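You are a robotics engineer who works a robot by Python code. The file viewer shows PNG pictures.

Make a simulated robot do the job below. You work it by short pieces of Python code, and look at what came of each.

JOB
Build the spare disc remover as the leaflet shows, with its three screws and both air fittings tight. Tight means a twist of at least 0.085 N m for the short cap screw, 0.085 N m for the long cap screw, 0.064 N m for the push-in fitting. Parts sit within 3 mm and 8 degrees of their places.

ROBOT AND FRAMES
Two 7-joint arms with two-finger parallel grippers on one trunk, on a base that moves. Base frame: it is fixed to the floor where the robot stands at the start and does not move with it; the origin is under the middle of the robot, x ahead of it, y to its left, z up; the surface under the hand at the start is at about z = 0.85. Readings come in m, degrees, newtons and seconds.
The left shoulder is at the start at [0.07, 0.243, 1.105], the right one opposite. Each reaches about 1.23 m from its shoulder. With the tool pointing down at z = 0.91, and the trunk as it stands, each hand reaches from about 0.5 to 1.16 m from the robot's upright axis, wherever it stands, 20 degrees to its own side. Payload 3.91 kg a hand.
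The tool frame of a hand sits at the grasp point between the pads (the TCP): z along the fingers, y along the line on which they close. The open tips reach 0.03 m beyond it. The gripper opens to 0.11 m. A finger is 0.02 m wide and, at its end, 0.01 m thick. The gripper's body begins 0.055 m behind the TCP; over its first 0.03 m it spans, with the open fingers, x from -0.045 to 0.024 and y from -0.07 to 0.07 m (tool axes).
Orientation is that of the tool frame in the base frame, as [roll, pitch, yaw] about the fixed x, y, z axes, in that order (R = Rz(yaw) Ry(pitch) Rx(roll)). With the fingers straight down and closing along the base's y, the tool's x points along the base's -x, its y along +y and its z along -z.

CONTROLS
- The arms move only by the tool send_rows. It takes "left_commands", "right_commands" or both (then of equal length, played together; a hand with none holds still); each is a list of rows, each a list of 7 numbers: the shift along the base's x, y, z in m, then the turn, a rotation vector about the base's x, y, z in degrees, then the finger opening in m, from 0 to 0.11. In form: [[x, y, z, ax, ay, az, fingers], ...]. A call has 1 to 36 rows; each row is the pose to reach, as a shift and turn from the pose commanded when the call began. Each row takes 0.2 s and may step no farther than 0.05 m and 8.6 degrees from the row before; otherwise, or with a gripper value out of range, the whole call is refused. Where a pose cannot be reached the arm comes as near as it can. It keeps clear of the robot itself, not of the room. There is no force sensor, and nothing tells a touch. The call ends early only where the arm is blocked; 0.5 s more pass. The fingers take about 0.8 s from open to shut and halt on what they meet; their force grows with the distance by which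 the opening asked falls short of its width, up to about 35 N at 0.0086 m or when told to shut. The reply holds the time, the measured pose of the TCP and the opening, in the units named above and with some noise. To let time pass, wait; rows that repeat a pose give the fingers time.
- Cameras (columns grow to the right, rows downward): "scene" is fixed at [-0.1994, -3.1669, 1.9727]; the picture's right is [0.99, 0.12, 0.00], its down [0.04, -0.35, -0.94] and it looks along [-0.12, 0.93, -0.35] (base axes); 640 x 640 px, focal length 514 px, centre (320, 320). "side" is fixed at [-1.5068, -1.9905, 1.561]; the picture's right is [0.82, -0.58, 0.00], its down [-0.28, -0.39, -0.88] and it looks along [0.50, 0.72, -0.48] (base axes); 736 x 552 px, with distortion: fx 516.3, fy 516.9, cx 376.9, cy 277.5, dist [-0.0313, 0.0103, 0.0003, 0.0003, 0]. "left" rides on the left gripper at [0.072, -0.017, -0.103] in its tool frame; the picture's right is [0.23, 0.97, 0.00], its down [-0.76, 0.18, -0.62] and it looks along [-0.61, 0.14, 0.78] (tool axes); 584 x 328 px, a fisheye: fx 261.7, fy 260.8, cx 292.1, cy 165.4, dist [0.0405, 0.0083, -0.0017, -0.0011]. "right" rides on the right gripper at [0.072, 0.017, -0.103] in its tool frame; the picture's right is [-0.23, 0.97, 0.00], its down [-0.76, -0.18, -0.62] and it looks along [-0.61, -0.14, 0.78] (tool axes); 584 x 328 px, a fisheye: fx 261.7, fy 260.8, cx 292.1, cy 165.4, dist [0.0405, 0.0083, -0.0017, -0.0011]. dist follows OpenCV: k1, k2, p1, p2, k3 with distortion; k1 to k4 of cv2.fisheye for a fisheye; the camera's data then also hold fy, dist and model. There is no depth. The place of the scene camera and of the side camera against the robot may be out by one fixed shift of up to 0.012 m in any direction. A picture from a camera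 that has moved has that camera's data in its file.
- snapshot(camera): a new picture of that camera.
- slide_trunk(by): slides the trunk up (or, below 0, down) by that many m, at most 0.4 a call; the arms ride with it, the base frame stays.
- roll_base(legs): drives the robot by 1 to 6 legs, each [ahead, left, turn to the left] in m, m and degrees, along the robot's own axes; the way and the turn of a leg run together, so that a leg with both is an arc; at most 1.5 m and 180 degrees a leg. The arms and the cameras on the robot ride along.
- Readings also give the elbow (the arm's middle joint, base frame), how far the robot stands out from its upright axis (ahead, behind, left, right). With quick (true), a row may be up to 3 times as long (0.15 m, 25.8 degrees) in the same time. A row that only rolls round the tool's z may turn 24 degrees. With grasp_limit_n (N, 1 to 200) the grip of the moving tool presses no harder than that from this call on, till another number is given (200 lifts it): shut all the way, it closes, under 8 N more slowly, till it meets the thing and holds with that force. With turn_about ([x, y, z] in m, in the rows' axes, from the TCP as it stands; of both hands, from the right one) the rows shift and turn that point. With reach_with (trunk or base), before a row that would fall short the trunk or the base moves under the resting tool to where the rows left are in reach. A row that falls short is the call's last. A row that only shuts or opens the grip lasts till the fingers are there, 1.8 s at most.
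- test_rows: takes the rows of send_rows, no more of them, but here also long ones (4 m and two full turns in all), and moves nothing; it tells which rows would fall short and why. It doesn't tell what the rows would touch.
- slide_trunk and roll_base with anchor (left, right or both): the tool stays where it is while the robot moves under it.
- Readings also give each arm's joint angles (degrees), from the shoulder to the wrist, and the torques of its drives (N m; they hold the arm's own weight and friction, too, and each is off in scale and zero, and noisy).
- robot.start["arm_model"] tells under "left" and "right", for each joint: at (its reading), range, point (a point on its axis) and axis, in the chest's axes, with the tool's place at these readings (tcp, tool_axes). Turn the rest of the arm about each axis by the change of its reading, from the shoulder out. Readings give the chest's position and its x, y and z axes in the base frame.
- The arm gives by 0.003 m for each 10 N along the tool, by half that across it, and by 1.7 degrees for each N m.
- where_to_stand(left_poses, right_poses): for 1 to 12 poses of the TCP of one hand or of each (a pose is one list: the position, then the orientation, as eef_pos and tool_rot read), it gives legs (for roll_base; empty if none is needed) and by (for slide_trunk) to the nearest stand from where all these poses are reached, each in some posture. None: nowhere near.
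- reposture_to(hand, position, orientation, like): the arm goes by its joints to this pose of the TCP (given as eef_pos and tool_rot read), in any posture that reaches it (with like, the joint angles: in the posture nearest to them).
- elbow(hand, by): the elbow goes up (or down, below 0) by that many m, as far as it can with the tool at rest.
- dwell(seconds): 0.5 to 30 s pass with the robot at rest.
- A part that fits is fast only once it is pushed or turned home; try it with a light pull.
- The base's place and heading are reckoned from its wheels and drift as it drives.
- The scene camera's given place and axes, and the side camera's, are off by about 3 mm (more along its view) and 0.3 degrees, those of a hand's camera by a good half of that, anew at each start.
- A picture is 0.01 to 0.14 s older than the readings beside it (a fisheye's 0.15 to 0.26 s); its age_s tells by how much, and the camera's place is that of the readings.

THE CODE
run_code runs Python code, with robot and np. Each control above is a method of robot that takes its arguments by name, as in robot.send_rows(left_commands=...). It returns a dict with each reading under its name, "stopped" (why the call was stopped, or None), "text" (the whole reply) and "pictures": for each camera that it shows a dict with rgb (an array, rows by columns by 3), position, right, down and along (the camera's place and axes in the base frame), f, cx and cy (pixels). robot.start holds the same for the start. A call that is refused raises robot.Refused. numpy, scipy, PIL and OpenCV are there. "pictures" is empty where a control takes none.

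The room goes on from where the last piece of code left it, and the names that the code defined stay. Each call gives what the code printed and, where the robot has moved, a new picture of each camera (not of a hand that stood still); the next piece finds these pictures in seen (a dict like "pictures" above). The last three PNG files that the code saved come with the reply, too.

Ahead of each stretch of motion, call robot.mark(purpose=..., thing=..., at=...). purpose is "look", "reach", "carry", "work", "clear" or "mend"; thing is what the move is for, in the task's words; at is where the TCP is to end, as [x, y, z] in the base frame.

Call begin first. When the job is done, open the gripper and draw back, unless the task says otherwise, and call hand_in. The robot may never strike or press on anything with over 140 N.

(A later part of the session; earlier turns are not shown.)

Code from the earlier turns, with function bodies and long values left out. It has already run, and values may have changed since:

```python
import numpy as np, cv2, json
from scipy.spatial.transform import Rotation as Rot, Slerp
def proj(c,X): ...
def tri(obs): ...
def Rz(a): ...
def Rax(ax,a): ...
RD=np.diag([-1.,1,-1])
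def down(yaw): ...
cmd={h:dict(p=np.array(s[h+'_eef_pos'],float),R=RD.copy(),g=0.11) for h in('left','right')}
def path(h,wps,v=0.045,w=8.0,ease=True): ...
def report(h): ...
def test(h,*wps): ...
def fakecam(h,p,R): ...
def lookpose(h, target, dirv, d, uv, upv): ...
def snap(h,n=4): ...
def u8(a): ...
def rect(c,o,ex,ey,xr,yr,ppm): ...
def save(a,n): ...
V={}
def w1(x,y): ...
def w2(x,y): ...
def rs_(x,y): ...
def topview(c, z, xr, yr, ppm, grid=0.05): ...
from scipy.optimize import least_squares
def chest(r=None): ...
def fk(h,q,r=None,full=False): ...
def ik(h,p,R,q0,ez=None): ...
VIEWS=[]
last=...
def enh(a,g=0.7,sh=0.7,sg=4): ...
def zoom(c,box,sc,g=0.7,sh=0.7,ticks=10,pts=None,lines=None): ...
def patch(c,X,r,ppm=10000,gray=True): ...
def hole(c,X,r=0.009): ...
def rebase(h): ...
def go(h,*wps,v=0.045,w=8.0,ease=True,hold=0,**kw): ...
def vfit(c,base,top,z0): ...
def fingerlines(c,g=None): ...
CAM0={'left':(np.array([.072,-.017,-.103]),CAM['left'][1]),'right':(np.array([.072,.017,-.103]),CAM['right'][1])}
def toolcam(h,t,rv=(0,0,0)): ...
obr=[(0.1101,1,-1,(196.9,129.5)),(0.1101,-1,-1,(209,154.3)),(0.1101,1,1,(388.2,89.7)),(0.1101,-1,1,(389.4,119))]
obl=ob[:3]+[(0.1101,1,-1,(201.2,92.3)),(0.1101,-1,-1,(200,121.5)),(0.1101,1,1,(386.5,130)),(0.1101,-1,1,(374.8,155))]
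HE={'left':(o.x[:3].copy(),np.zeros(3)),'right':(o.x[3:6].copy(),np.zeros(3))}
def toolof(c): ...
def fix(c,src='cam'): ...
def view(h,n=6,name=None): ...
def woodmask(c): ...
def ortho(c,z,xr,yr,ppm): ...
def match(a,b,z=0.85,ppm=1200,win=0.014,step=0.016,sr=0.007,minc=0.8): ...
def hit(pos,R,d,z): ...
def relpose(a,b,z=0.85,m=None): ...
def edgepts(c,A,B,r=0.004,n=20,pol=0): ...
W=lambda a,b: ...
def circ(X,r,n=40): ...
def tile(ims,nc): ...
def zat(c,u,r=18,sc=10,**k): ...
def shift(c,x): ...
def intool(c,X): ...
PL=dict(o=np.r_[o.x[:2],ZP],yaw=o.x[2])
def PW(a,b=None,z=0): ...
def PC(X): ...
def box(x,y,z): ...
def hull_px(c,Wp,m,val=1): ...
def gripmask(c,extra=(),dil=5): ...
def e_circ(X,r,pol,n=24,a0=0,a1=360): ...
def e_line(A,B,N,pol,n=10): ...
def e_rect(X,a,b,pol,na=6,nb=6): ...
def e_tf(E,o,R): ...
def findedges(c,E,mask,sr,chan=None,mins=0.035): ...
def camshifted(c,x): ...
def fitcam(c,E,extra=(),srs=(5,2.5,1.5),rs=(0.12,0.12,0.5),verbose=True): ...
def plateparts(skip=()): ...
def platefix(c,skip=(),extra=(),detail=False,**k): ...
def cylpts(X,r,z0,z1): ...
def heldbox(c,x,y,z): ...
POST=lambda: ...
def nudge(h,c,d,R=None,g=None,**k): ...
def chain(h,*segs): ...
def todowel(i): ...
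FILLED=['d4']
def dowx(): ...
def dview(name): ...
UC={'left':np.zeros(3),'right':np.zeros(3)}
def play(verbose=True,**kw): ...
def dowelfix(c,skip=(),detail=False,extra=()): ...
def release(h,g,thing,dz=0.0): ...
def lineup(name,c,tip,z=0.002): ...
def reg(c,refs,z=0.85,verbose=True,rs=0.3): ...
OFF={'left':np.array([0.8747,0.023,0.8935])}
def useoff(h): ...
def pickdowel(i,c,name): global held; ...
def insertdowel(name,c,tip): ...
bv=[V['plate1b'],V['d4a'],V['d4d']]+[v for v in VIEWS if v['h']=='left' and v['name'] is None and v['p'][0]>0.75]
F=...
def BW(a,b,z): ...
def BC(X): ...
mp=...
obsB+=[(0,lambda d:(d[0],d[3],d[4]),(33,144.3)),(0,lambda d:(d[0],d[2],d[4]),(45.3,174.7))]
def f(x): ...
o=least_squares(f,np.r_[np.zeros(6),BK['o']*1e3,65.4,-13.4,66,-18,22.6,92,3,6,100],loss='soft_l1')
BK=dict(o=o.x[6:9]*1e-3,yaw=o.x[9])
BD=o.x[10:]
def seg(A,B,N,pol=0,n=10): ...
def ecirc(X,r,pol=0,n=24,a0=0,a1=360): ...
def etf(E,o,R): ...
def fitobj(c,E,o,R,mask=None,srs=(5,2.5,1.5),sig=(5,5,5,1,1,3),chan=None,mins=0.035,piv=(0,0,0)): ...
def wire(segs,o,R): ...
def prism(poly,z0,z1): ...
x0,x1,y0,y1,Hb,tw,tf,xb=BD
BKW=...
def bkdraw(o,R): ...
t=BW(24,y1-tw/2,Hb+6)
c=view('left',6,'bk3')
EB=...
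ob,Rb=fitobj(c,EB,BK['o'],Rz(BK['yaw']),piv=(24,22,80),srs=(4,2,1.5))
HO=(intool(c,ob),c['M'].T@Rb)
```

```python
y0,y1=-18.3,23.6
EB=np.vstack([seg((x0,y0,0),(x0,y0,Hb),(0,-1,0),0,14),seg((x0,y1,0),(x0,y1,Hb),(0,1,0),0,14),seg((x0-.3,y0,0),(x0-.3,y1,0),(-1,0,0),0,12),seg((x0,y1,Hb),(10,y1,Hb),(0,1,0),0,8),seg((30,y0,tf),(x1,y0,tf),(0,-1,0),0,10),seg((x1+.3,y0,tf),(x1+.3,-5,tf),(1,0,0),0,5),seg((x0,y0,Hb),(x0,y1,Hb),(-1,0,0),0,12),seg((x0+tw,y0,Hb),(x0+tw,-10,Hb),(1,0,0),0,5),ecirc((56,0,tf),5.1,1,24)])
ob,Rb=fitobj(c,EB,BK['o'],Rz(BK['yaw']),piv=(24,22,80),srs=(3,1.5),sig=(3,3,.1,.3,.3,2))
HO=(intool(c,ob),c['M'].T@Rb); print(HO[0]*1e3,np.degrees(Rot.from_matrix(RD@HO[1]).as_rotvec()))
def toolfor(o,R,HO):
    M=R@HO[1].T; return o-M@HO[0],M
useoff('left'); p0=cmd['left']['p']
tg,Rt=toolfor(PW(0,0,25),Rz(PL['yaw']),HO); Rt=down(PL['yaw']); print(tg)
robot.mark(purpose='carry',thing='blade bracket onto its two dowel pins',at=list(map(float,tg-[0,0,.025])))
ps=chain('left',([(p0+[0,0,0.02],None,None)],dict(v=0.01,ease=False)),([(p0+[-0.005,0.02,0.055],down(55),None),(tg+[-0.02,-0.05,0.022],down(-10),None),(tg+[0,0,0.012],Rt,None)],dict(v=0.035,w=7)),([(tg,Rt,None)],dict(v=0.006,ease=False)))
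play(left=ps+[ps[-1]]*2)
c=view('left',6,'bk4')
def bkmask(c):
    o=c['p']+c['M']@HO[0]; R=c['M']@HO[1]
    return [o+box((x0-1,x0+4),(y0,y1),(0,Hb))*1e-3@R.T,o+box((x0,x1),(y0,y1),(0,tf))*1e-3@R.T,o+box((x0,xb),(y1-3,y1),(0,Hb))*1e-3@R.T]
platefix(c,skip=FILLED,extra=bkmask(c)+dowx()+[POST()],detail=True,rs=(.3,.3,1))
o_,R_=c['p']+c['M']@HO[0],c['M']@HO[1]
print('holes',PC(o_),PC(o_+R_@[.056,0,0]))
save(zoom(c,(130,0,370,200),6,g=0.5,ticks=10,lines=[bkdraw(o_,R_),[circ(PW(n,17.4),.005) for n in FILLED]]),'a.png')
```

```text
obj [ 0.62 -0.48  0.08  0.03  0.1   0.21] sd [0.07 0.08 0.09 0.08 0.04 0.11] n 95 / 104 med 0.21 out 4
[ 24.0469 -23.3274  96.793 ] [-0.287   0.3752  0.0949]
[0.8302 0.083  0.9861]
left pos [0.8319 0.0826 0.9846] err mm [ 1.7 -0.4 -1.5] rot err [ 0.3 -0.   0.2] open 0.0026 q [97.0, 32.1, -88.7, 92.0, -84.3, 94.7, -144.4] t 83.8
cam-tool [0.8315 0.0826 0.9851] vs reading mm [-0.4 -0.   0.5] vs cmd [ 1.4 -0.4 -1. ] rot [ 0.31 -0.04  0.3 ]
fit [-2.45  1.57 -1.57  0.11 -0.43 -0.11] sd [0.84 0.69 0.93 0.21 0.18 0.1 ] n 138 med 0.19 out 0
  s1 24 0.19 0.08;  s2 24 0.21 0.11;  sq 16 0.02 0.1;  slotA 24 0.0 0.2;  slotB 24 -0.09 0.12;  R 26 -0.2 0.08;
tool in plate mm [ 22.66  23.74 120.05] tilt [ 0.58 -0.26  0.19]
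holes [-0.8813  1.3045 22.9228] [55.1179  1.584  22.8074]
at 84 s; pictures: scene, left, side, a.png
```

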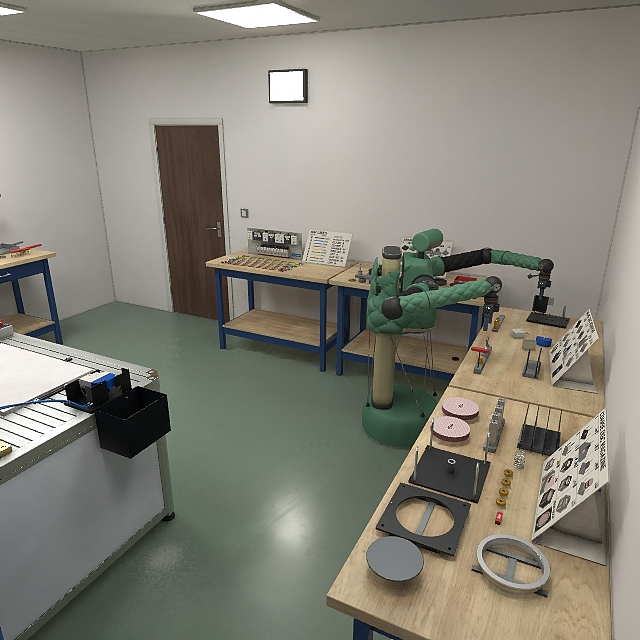

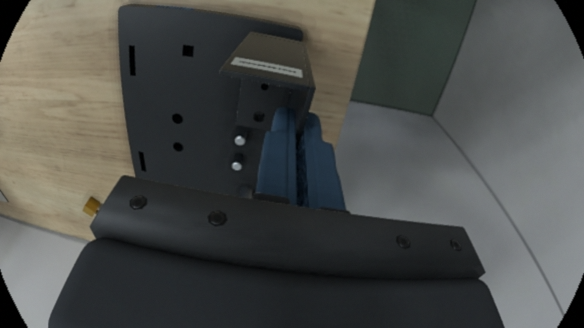

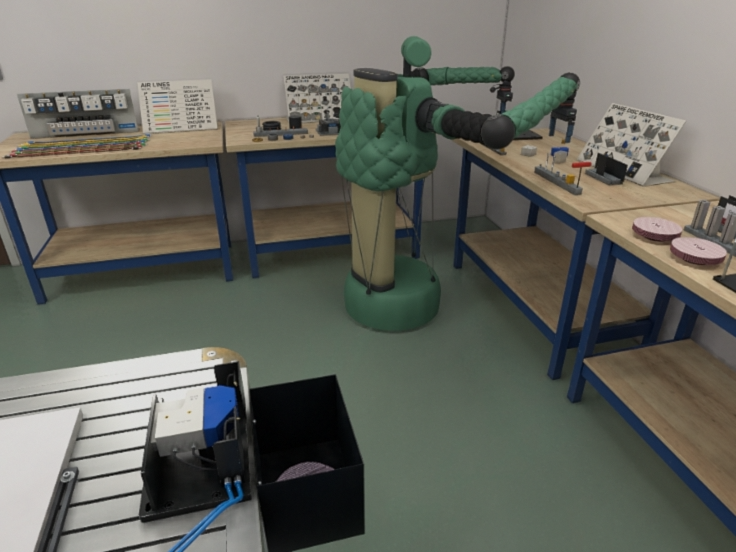

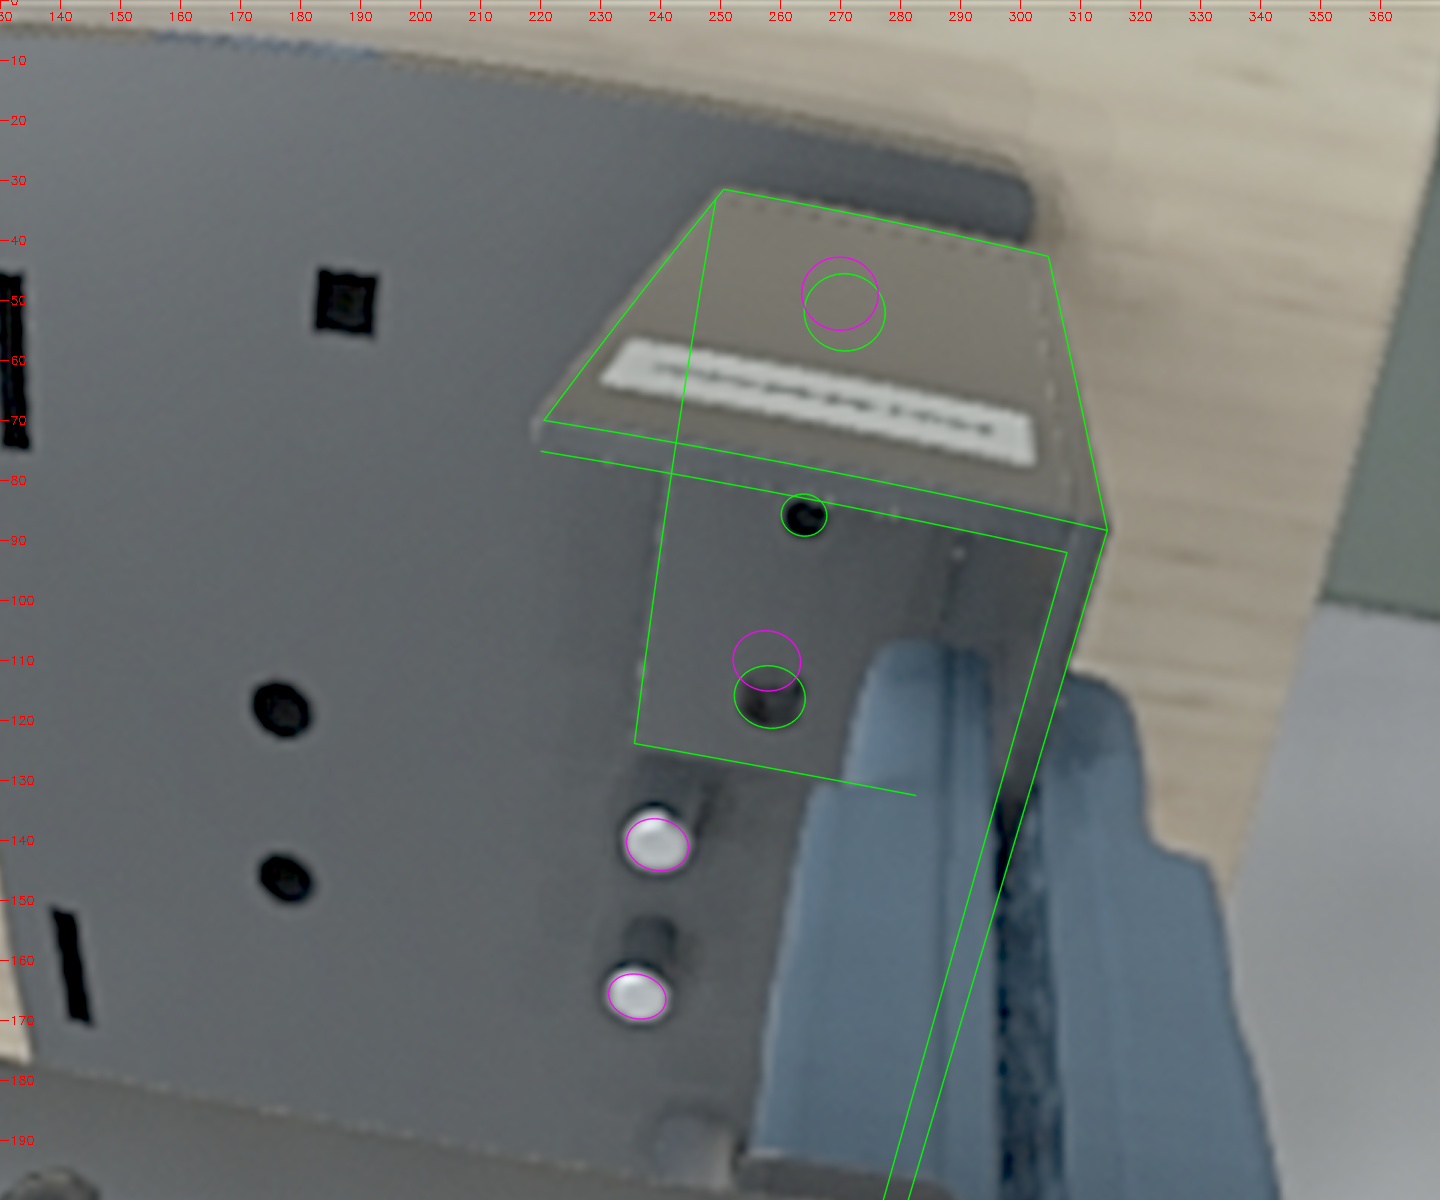

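```python
_pp=plateparts
TOPS=['d3','d4']
def plateparts(skip=()):
    D=_pp(skip)
    for n in TOPS: D[n+'top']=e_circ(PW(n,17.4),5.2e-3,-1,16,-115,65)
    return D
def bview(new=True,c=None):
    c=view('left',4) if new else fix(c)
    platefix(c,skip=FILLED,extra=bkmask(c),detail=False,rs=(.3,.3,1))
    o_,R_=c['p']+c['M']@HO[0],c['M']@HO[1]
    print('holes',PC(o_),PC(o_+R_@[.056,0,0]),'true-raw',np.round((c['p']-UC['left'])*1e3,1))
    return c,o_,R_,zoom(c,(210,20,330,180),5,g=0.5,ticks=10,lines=[bkdraw(o_,R_),[circ(PW(n,17.4),.005) for n in FILLED]])
c,o_,R_,im=bview(False,c)
mid=o_+R_@[.028,0,0]; d=PW(28,0,20)-mid
tr=c['p']-UC['left']; d[:2]+=0.5*(tr-OFF['left'])[:2]; print(d*1e3)
go('left',(cmd['left']['p']+d,Rz(-0.25)@cmd['left']['R'],None),v=0.003,ease=False,hold=2)
c,o_,R_,im=bview(); save(im,'a.png')
```

```text
fit [-1.98  1.05 -0.19  0.37 -0.33 -0.22] sd [0.8  0.48 0.54 0.12 0.16 0.08] n 154 med 0.17 out 0
tool in plate mm [ 22.98  23.68 121.24] tilt [ 0.77 -0.06  0.09]
holes [-0.9312  1.6207 24.1158] [55.0677  1.8024 23.808 ] true-raw [875.9  24.5 893.7]
[ 0.0997 -1.4471 -3.9619]
left pos [0.8312 0.0819 0.9826] err mm [0.9 0.3 0.5] rot err [-0.1  0.  -0.1] open 0.0026 q [96.7, 32.1, -88.6, 92.0, -84.4, 94.4, -144.9] t 84.7
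cam-tool [0.8313 0.0816 0.9833] vs reading mm [ 0.1 -0.3  0.7] vs cmd [ 1.  -0.   1.2] rot [ 0.01 -0.02  0.01]
fit [-1.4  -0.22 -1.5   0.45 -0.3  -0.21] sd [0.83 0.48 0.52 0.13 0.17 0.09] n 154 med 0.19 out 0
tool in plate mm [ 24.1   21.86 118.11] tilt [ 0.56 -0.1  -0.45]
holes [ 0.0454 -0.3412 21.058 ] [56.0437 -0.6835 20.7861] true-raw [876.1  23.8 894.5]
at 85 s; pictures: scene, left, side, a.png
```

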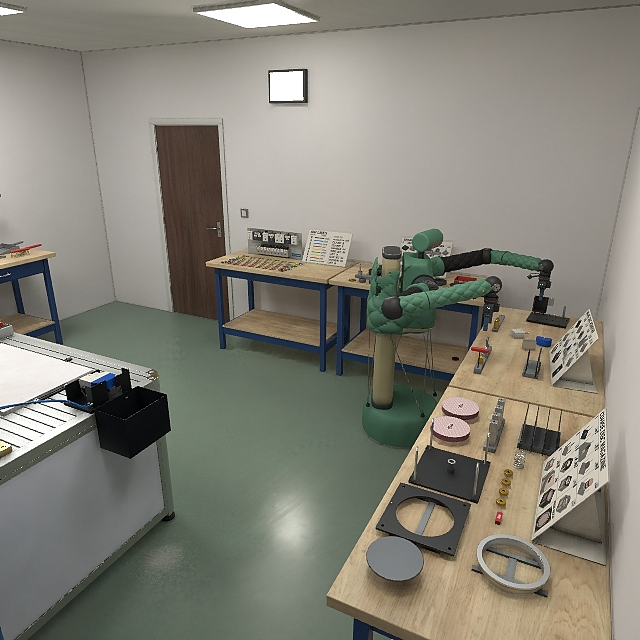

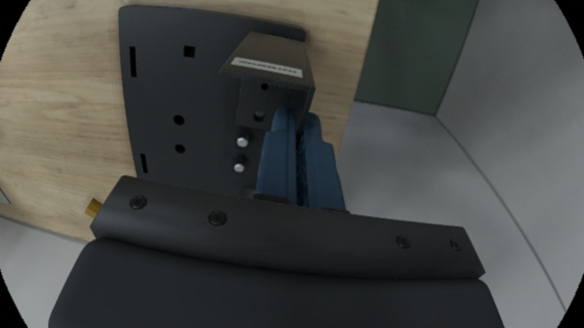

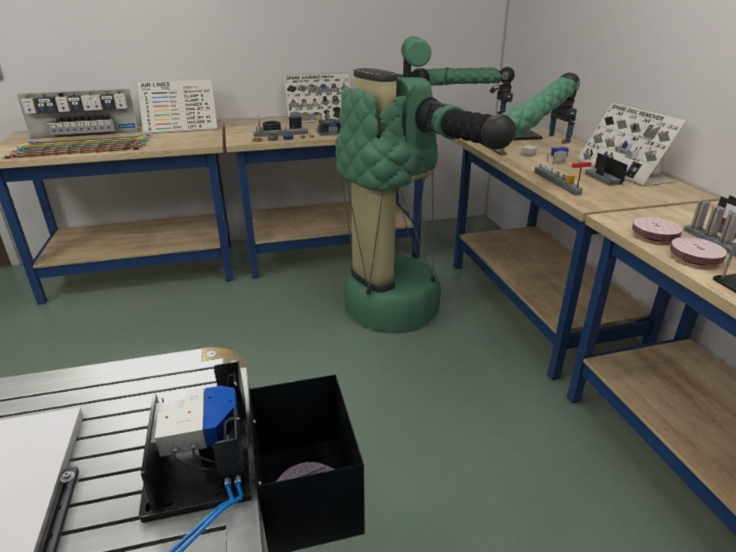

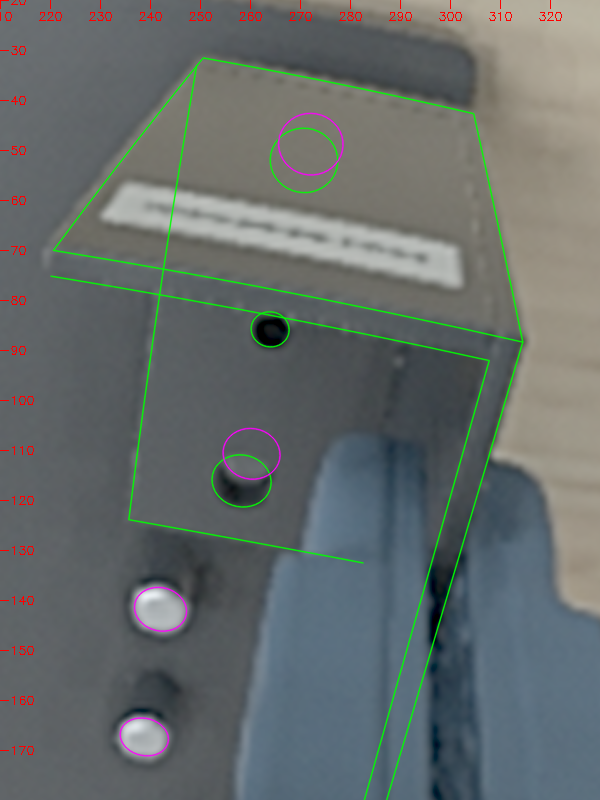

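```python
d=PW(28,0,0)-(o_+R_@[.028,0,0]); p=cmd['left']['p']+[d[0]*.8,d[1]*.8,0]
go('left',(p+[0,0,-0.002],None,None),(p+[0,0,-0.009],None,None),v=0.0025,ease=False,hold=2)
c,o_,R_,im=bview(); ims=[im]
if PC(o_)[2]<14.5:
    go('left',(cmd['left']['p']+[0,0,-0.0145],None,None),v=0.004,ease=False,hold=2)
    c,o_,R_,im=bview(); ims.append(im); print(last['left_joint torques'])
save(tile(ims,2),'a.png')
```

```text
left pos [0.8316 0.0819 0.9735] err mm [ 1.2 -0.   0.4] rot err [-0.   0.1 -0. ] open 0.0026 q [96.2, 32.2, -88.8, 92.1, -84.8, 94.0, -144.9] t 86.0
cam-tool [0.8312 0.0824 0.9726] vs reading mm [-0.4  0.5 -0.9] vs cmd [ 0.8  0.4 -0.5] rot [-0.    0.13 -0.04]
fit [-1.4  -0.54  1.11  0.42 -0.42 -0.14] sd [0.77 0.45 0.5  0.12 0.16 0.08] n 147 med 0.11 out 0
tool in plate mm [ 24.02  22.42 110.19] tilt [ 0.5  -0.09 -0.42]
holes [-0.0452  0.1181 13.1627] [55.9532 -0.1981 12.8829] true-raw [876.1  24.  895.6]
left pos [0.8312 0.0827 0.9656] err mm [0.8 0.8 7. ] rot err [-0.1 -0.  -0.1] open 0.0026 q [95.5, 32.2, -89.0, 92.2, -85.3, 93.4, -145.0] t 87.3
cam-tool [0.8292 0.0823 0.9647] vs reading mm [-2.  -0.4 -0.9] vs cmd [-1.2  0.3  6.1] rot [-0.05 -0.04 -0.11]
fit [ 0.25 -0.64  0.35  0.54 -0.35 -0.18] sd [0.8  0.73 1.22 0.28 0.18 0.13] n 129 med 0.2 out 0
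tool in plate mm [ 23.56  22.18 101.34] tilt [ 0.61 -0.15 -0.54]
holes [-0.4537  0.1082  4.2412] [55.5442 -0.3236  4.0155] true-raw [875.6  23.9 901.2]
[29.78, -1.28, 16.64, -3.45, 0.16, -0.8, 0.0]
at 87 s; pictures: scene, left, side, a.png
```

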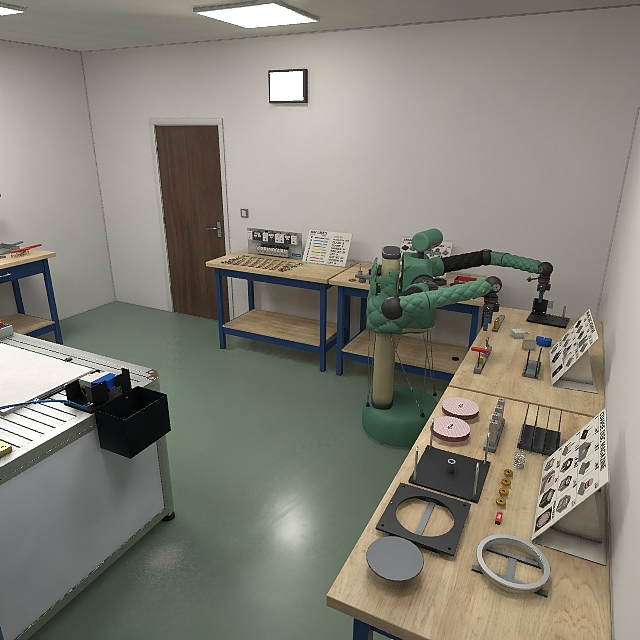

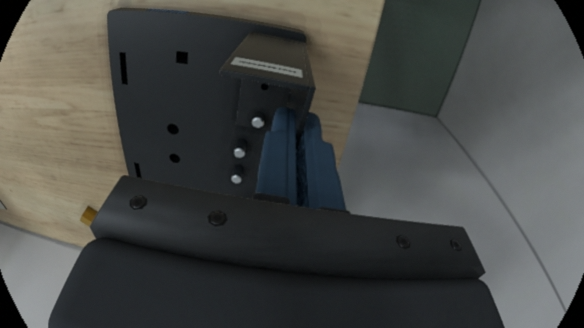

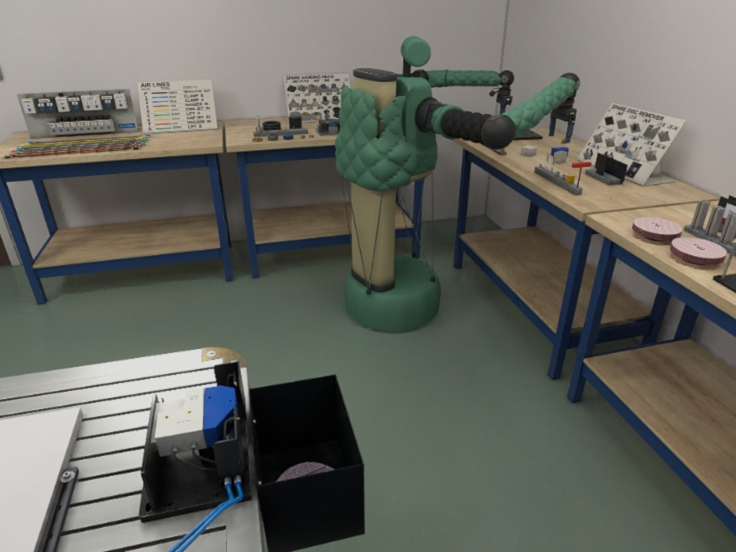

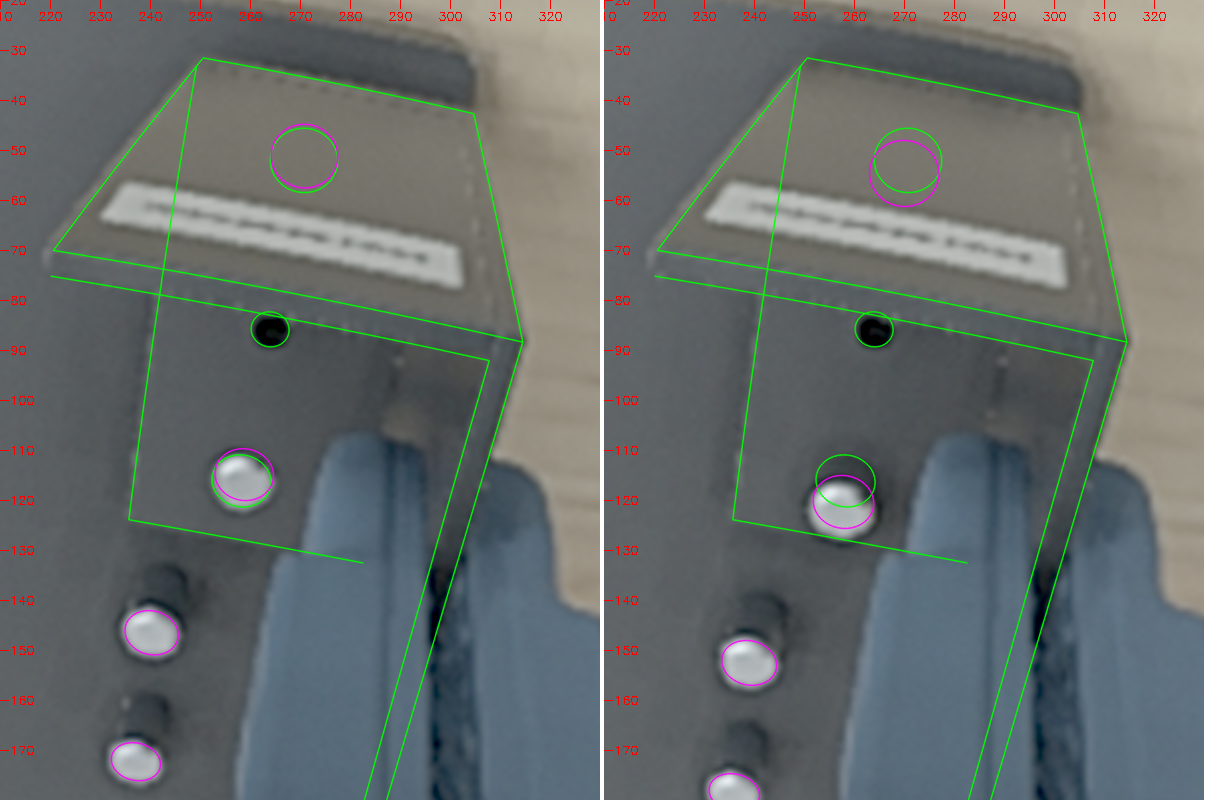

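```python
def blobc(c,u,r=9):
    G=np.asarray(c['rgb'],np.float32).mean(2); u=np.array(u,float)
    for _ in range(3):
        yy,xx=np.mgrid[:328,:584]; m=np.hypot(xx-u[0],yy-u[1])<r; lo=np.percentile(G[m],10); hi=np.percentile(G[m],95)
        w=np.clip((G-lo)/(hi-lo)-0.3,0,0.4)*m; u=np.array([(w*xx).sum(),(w*yy).sum()])/w.sum()
    return u
b0=[blobc(c,u) for u in[(257.5,122),(239,152)]]
robot.mark(purpose='work',thing='press the bracket home',at=list(map(float,c['p'])))
go('left',(cmd['left']['p']+[0,0,-0.004],None,None),v=0.002,ease=False,hold=2)
c,o_,R_,im=bview(); b1=[blobc(c,u) for u in[(257.5,122),(239,152)]]; print(b0,b1,last['left_joint torques']); save(im,'a.png')
```

```text
left pos [0.8311 0.0825 0.9656] err mm [ 0.7  0.6 11. ] rot err [-0.  -0.1 -0.1] open 0.0027 q [95.5, 32.2, -89.0, 92.2, -85.5, 93.4, -144.9] t 88.4
cam-tool [0.8291 0.082  0.9647] vs reading mm [-2.  -0.5 -0.9] vs cmd [-1.4  0.1 10.1] rot [ 0.03 -0.14 -0.1 ]
fit [ 0.37 -0.47  0.24  0.5  -0.32 -0.18] sd [0.79 0.71 1.19 0.28 0.17 0.12] n 129 med 0.19 out 0
tool in plate mm [ 23.57  22.02 101.21] tilt [ 0.67 -0.19 -0.53]
holes [-0.3579  0.0501  4.0692] [55.6402 -0.3708  3.8886] true-raw [875.5  23.8 905.1]
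[array([256.8949, 122.0835]), array([238.596, 152.511])] [array([256.9139, 122.0569]), array([238.6968, 152.4712])] [27.71, -2.12, 10.96, -3.08, 1.11, 0.44, -0.02]
at 88 s; pictures: scene, side, a.png
```

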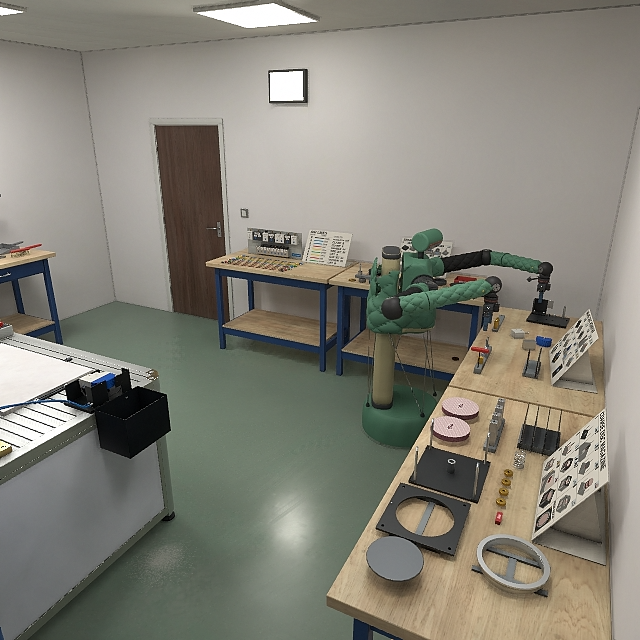

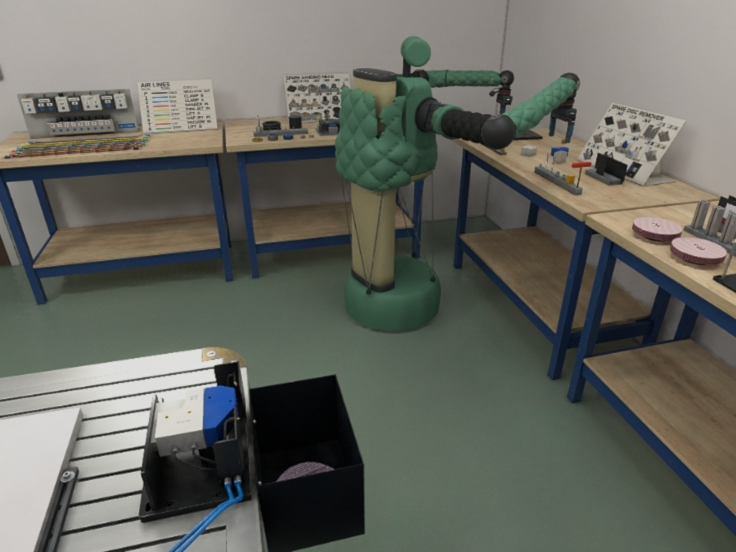

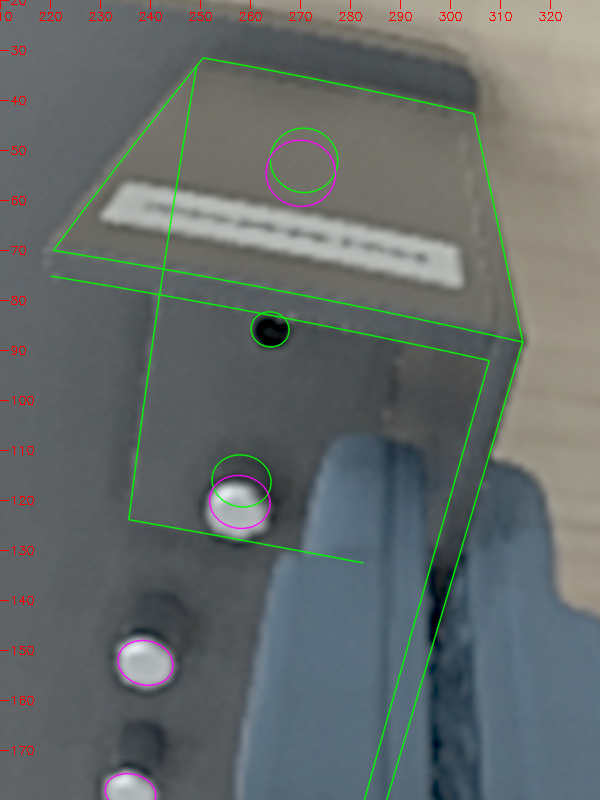

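```python
rv=[]
for v in VIEWS:
    if v['h']=='left' and 'ep' in v and v['p'][0]>0.75 and v['p'][1]>-0.05 and v['p'][2]<0.93:
        Mn=toolof(v)[1]; rv.append([np.degrees(Rot.from_matrix(Mn.T@v['M']).as_rotvec()),np.degrees(Rot.from_matrix(v['cR'].T@v['M']).as_rotvec())])
rv=np.array(rv); print(rv.mean(0),rv.std(0))
c=V['rackB1']
for b,t in [((391,39),(396.8,42.5)),((352.3,45.3),(370.7,66)),((310.3,54),(316.3,76)),((268.3,66),(268,68.3)),((227.5,76.5),(227,79)),((157.8,96),(119,134))]:
    print(vfit(c,b,t,0.878))
S2=snap('side',8)
for n,a,b in[('long1',(370.7,66),(470+703/9,125+258/9)),('long2',(316.3,76),(470+760/9,125+282/9)),('short',(396.8,42.5),(470+636/9,125+355/9)),('key',(119,134),(470+1005/9,125+360/9)),('keybase',(157.8,96),(470+965/9,125+560/9))]:
    print(n,tri([(c,a),(S2,b)]))
```

```text
[[-0.1617 -0.1591  0.1539]
 [-0.2586 -0.2075  0.1665]] [[0.0923 0.1423 0.0531]
 [0.16   0.2779 0.1724]]
(array([ 0.3967, -0.557 ,  0.878 ]), np.float64(0.8961958995559358), array([-0.0388,  0.0622]))
(array([ 0.3823, -0.5983,  0.878 ]), np.float64(0.954900728790033), array([ 0.3664, -0.3281]))
(array([ 0.3674, -0.642 ,  0.878 ]), np.float64(0.9534234284317402), array([-0.665 ,  0.1572]))
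(array([ 0.3539, -0.6876,  0.878 ]), np.float64(0.8863137821113435), array([-0.357 , -0.1068]))
(array([ 0.3373, -0.7328,  0.878 ]), np.float64(0.8846976850485423), array([-0.8119, -0.5432]))
(array([ 0.302 , -0.8212,  0.878 ]), np.float64(0.9695711799134231), array([1.098 , 0.9975]))
long1 (array([ 0.3803, -0.6004,  0.9623]), [array([-0.6,  1.5]), array([-0.3,  0. ])])
long2 (array([ 0.3668, -0.6427,  0.9619]), [array([-1. ,  3.3]), array([-0.7,  0.1])])
short (array([ 0.3951, -0.5592,  0.9022]), [array([-0.5,  0.9]), array([-0.2, -0. ])])
key (array([ 0.303 , -0.8201,  0.9757]), [array([-0.8,  4.5]), array([-1. ,  0.6])])
keybase (array([ 0.3038, -0.8193,  0.8849]), [array([-0.5,  2.5]), array([-0.8,  0.3])])
at 88 s; pictures: none, as the robot has not moved
```

```python
rvL=np.array([-0.16,-0.16,0.15])
def f(x):
    c=toolcam('left',x[:3],rvL); return np.concatenate([proj(c,[sx*0.0191/2,sy*(g+0.0027)/2,0.03])[0]-u for g,sx,sy,u in obl])
o=least_squares(f,HE['left'][0]); print(o.x,np.abs(o.fun).max()); HE['left']=(o.x.copy(),rvL)
robot.mark(purpose='clear',thing='blade bracket',at=list(map(float,PW(30,250,100))))
go('left',(cmd['left']['p']+[0,0,0.009],None,0.0),(None,None,0.02),v=0.009,ease=False,hold=2,verbose=False)
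useoff('left'); p0=cmd['left']['p']
pl=chain('left',([(p0+[0,0,0.04],None,None)],dict(v=0.014,ease=False)),([(p0+[0.015,0.04,0.055],None,None),(PW(30,250,100),None,None)],dict(v=0.04)))
cmd['right']['p']=V['rackB1']['p'].copy()
pr=path('right',[((0.385,-0.575,1.04),down(45),0.03),((0.395,-0.559,0.965),down(65),0.02)],v=0.025,w=7)
robot.mark(purpose='reach',thing='short cap screw',at=[0.395,-0.559,0.922])
play(left=pl+[pl[-1]]*2,right=pr+[pr[-1]]*2)
cl=view('left',6,'Lpark1'); c=view('right',6,'ss1')
save(zoom(c,(200,0,380,150),7,g=0.9,ticks=10,pts=[(0.395,-0.559,0.90)]),'a.png')
save(zoom(cl,(0,50,130,230),7,g=0.55,ticks=10),'b.png')
```

```text
[ 0.0744 -0.0189 -0.1046] 0.5616644953886691
left pos [0.9318 0.2868 0.965 ] err mm [0.4 0.3 1. ] rot err [-0.  -0.1 -0.1] open 0.0198 q [95.4, 40.1, -89.6, 77.5, -87.1, 94.2, -167.5] t 93.4
right pos [ 0.3953 -0.5585  0.9655] err mm [0.3 0.5 0.5] rot err [-0.1  0.2 -0.2] open 0.02 q [79.3, 108.6, -70.0, 136.7, 99.2, -94.2, -35.8] t 93.4
cam-tool [0.9315 0.2864 0.9637] vs reading mm [-0.3 -0.4 -1.3] vs cmd [ 0.1 -0.1 -0.3] rot [ 0.1  -0.06 -0.09]
cam-tool [ 0.3951 -0.5584  0.9656] vs reading mm [-0.2  0.1  0.1] vs cmd [0.1 0.6 0.6] rot [-0.07  0.16 -0.19]
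at 93 s; pictures: scene, right, left, side, a.png, b.png
```

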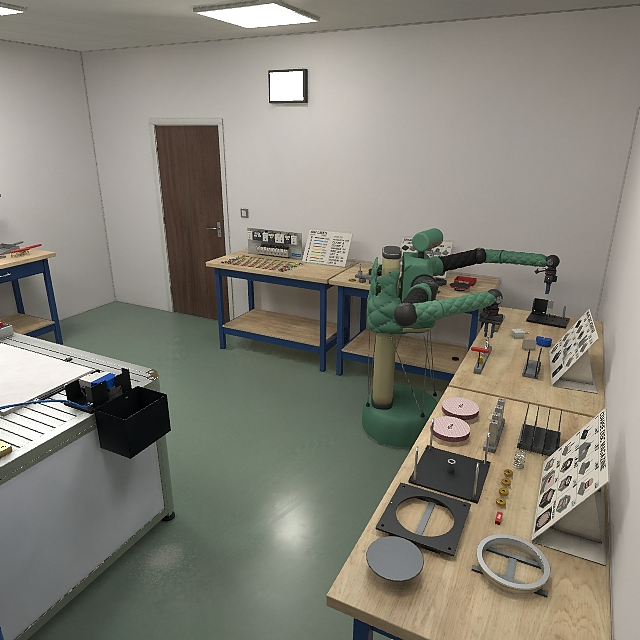

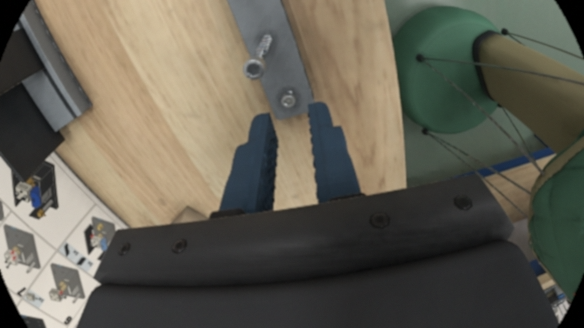

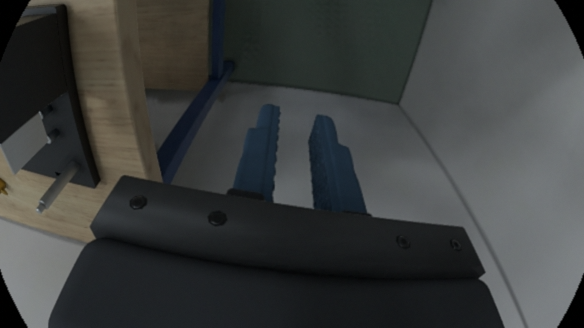

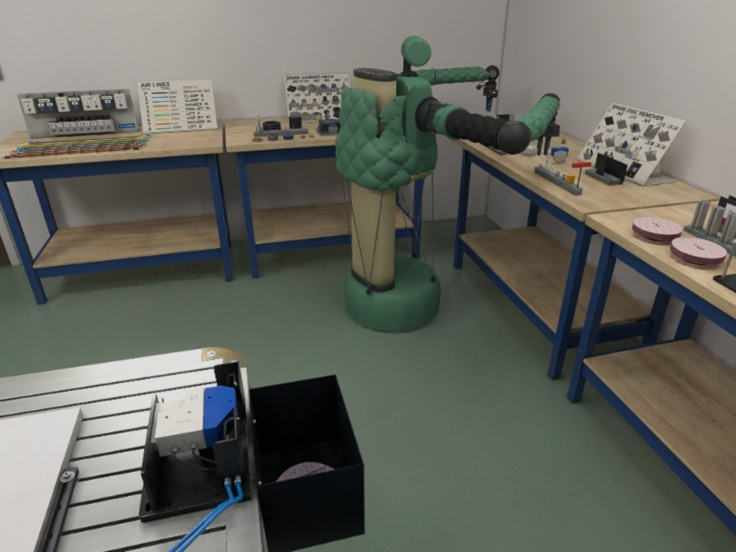

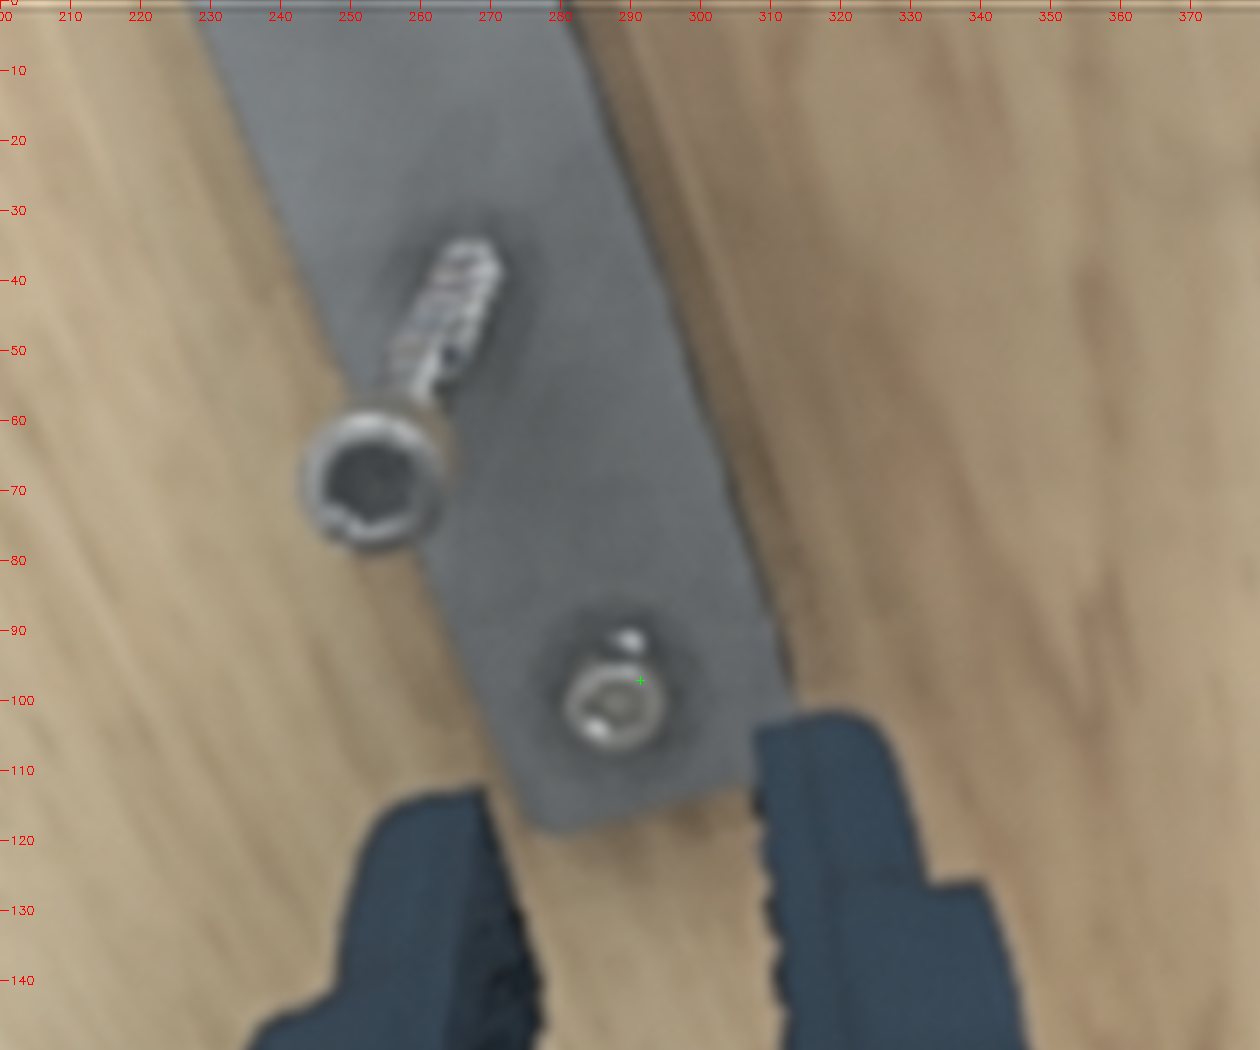

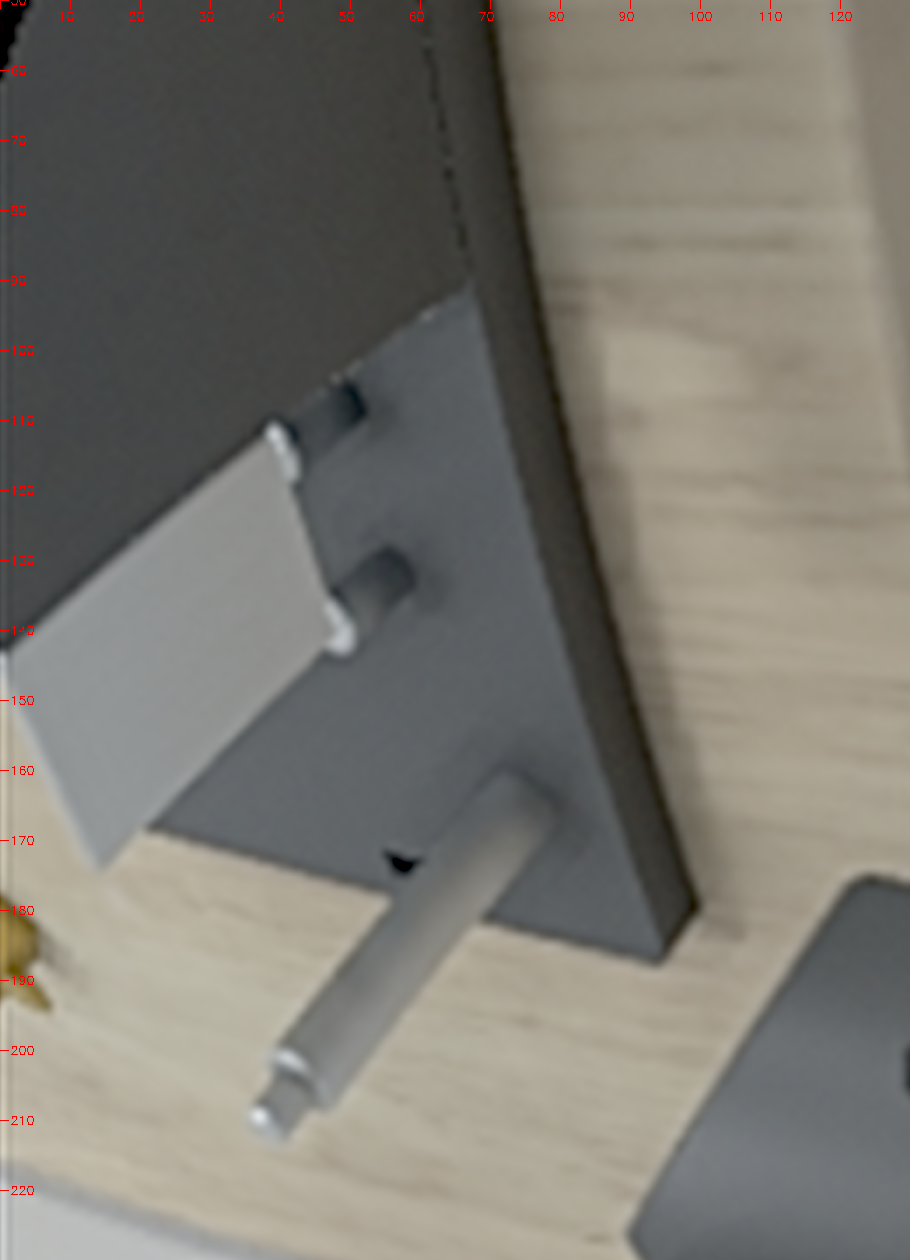

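```python
def bundle(views,z=0.85,pts=None,he=True,sp=1.0,sr=0.12,zsd=1.0):
    M=[]
    for i in range(len(views)):
        for j in range(i):
            m=match(views[j],views[i],z,sr=0.008)
            if m is not None: M.append((j,i,m))
    print([(j,i,len(m[0])) for j,i,m in M]); n=len(views)
    base=[]
    for v in views:
        d=fix(dict(v)); pm=(d['p']+d['tp'])/2; Mm=Rot.from_matrix(np.array([d['M'],d['tR']])).mean().as_matrix(); base.append((pm,Mm))
    h=views[0]['h']
    def cams(x):
        out=[]
        for k,(p,Mm) in enumerate(base):
            Q=Rot.from_rotvec(np.radians(x[6*k+3:6*k+6])).as_matrix()@Mm; pp=p+x[6*k:6*k+3]*1e-3
            out.append((pp+Q@HE[h][0],Q@Rot.from_rotvec(np.radians(HE[h][1]+x[6*n:6*n+3])).as_matrix()@CAM0[h][1],pp,Q))
        return out
    def f(x):
        C=cams(x); zz=z+x[-1]*1e-3; r=[]
        for j,i,(da,db,W) in M:
            e=np.einsum('nij,nj->ni',W,hit(*C[i][:2],db,zz)-hit(*C[j][:2],da,zz)).ravel(); r.append(np.sign(e)*np.sqrt(np.log1p(e*e)))
        r.append((x[:6*n].reshape(n,6)/np.array([sp]*3+[sr]*3)).ravel()); r.append(x[6*n:6*n+3]/(0.2 if he else 1e-3)); r.append([x[-1]/zsd])
        return np.concatenate(r)
    o=least_squares(f,np.zeros(6*n+4)); sd=np.sqrt(np.diag(np.linalg.inv(o.jac.T@o.jac)))
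    print(np.round(o.x[:6*n].reshape(n,6),2),'HE',np.round(o.x[6*n:6*n+3],2),np.round(sd[6*n:6*n+3],2),'z',round(o.x[-1],2),round(sd[-1],2),'rms',np.sqrt(np.mean(o.fun**2)).round(2))
    for v,(pos,R,pp,Q) in zip(views,cams(o.x)):
        v['position']=pos; v['right'],v['down'],v['along']=R.T; v['p']=pp; v['M']=Q
    return o.x
RB=[fix(V['rackB1']),fix(V['r1']),fix(V['ss1'])]
x=bundle(RB,zsd=2)
a,b=V['rackB1'],V['ss1']
for n,u1,u2 in[('short',(396.8,42.5),(287.7,100.8)),('long1',(370.7,66),(253.2,69)),('long1base',(352.3,45.3),(267,38.5))]:
    print(n,tri([(a,u1),(b,u2)]))
save(tile([zat(a,(395,42),14,14,g=1),zat(a,(366,60),20,10,g=1),zat(b,(288,98),14,14,g=1),zat(b,(253,69),14,14,g=1)],4),'a.png')
```

```text
[(0, 1, 27), (0, 2, 51), (1, 2, 28)]
[[ 0.25 -0.05  0.5   0.08 -0.06 -0.13]
 [-0.26 -0.26 -0.65 -0.07 -0.    0.02]
 [ 0.01  0.3   0.21 -0.03  0.04  0.12]] HE [-0.15 -0.01 -0.07] [0.09 0.1  0.18] z -0.2 1.42 rms 0.64
short (array([ 0.4009, -0.5548,  0.8906]), [array([0.1, 0. ]), array([ 0. , -0.2])])
long1 (array([ 0.3854, -0.5981,  0.9521]), [array([ 0.1, -0. ]), array([-0.1, -0.3])])
long1base (array([ 0.3872, -0.597 ,  0.8682]), [array([ 0., -0.]), array([-0., -0.])])
at 93 s; pictures: a.png
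```

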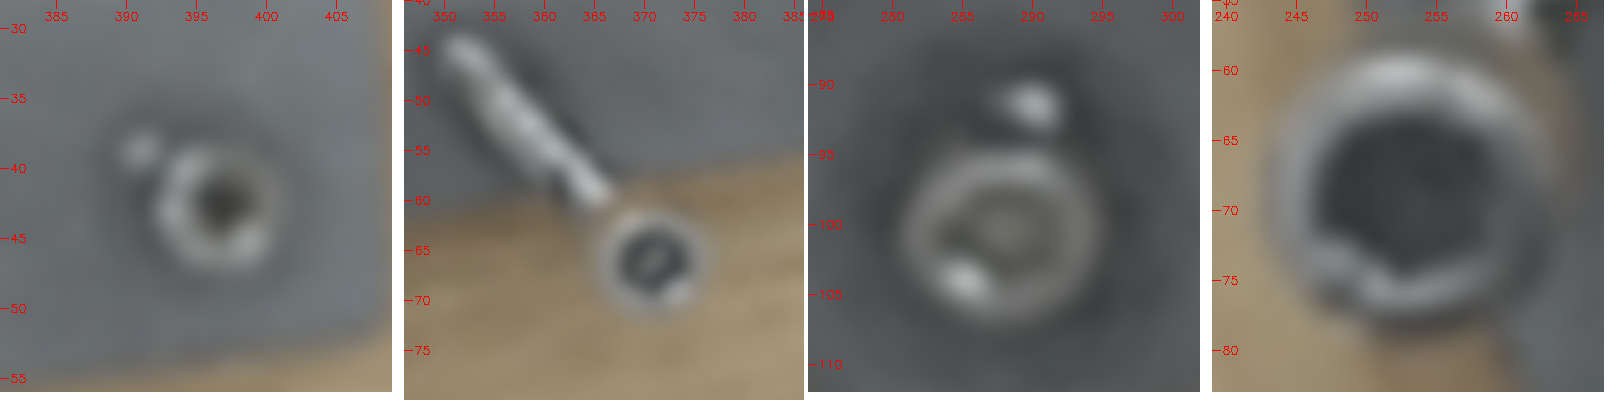

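```python
rvR=HE['right'][1]+x[-4:-1]
def f(x):
    c=toolcam('right',x[:3],rvR); return np.concatenate([proj(c,[sx*0.0191/2,sy*(g+0.0027)/2,0.03])[0]-u for g,sx,sy,u in obr+[(0.02,1,-1,(269.2,112.2)),(0.02,1,1,(307.4,104))]])
o=least_squares(f,HE['right'][0]); print(o.x,np.round(o.fun,2)); HE['right']=(o.x.copy(),rvR)
for v in RB: shift(v,np.zeros(6))
SS=np.array([0.4009,-0.5548,0.8906])
print(tri([(a,(409,51.5)),(b,(276,119.5))]),tri([(a,(408,23.5)),(b,(316,109))]))
c=V['ss1']; cmd['right']['p']=c['p'].copy(); print((c['p']-UC['right'])*1e3)
go('right',(SS+[0,0,0.045],None,0.018),(SS+[0,0,0.0215],None,0.018),v=0.012,hold=2)
c=view('right',6,'ss2'); reg(c,RB); print(intool(c,SS)*1e3)
save(zoom(c,(230,60,340,165),9,g=0.9,ticks=10,lines=[[circ(SS,.005),circ(SS-[0,0,.006],.005),circ(SS-[0,0,.019],.003)]]),'a.png')
```

```text
[ 0.0712  0.0162 -0.1012] [ 0.03 -0.04  0.2   0.01 -0.09 -0.18 -0.16  0.14 -0.86  0.14  0.88 -0.08]
(array([ 0.4245, -0.5413,  0.8725]), [array([0.1, 0.1]), array([ 0.1, -0.2])]) (array([ 0.3908, -0.5322,  0.8811]), [array([-0.1, -0. ]), array([-0. ,  0.1])])
[ 359.1782 -658.095  1059.4549]
right pos [ 0.4021 -0.5563  0.9139] err mm [ 1.2 -1.5  1.8] rot err [ 0.1 -0.  -0.3] open 0.0181 q [75.6, 108.3, -74.3, 137.1, 94.3, -87.7, -35.5] t 95.0
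cam-tool [ 0.4025 -0.5561  0.9123] vs reading mm [ 0.4  0.2 -1.6] vs cmd [ 1.6 -1.3  0.2] rot [ 0.14 -0.04 -0.08]
reg [-0.88  1.06  0.45  0.    0.06 -0.02] sd [0.04 0.09 0.05] n 127 rms 0.73 tool [ 0.4015 -0.5551  0.9127] true-raw [ 359.8 -658.4 1060. ]
[ 0.0535  0.6658 22.0911]
at 95 s; pictures: scene, right, side, a.png
```

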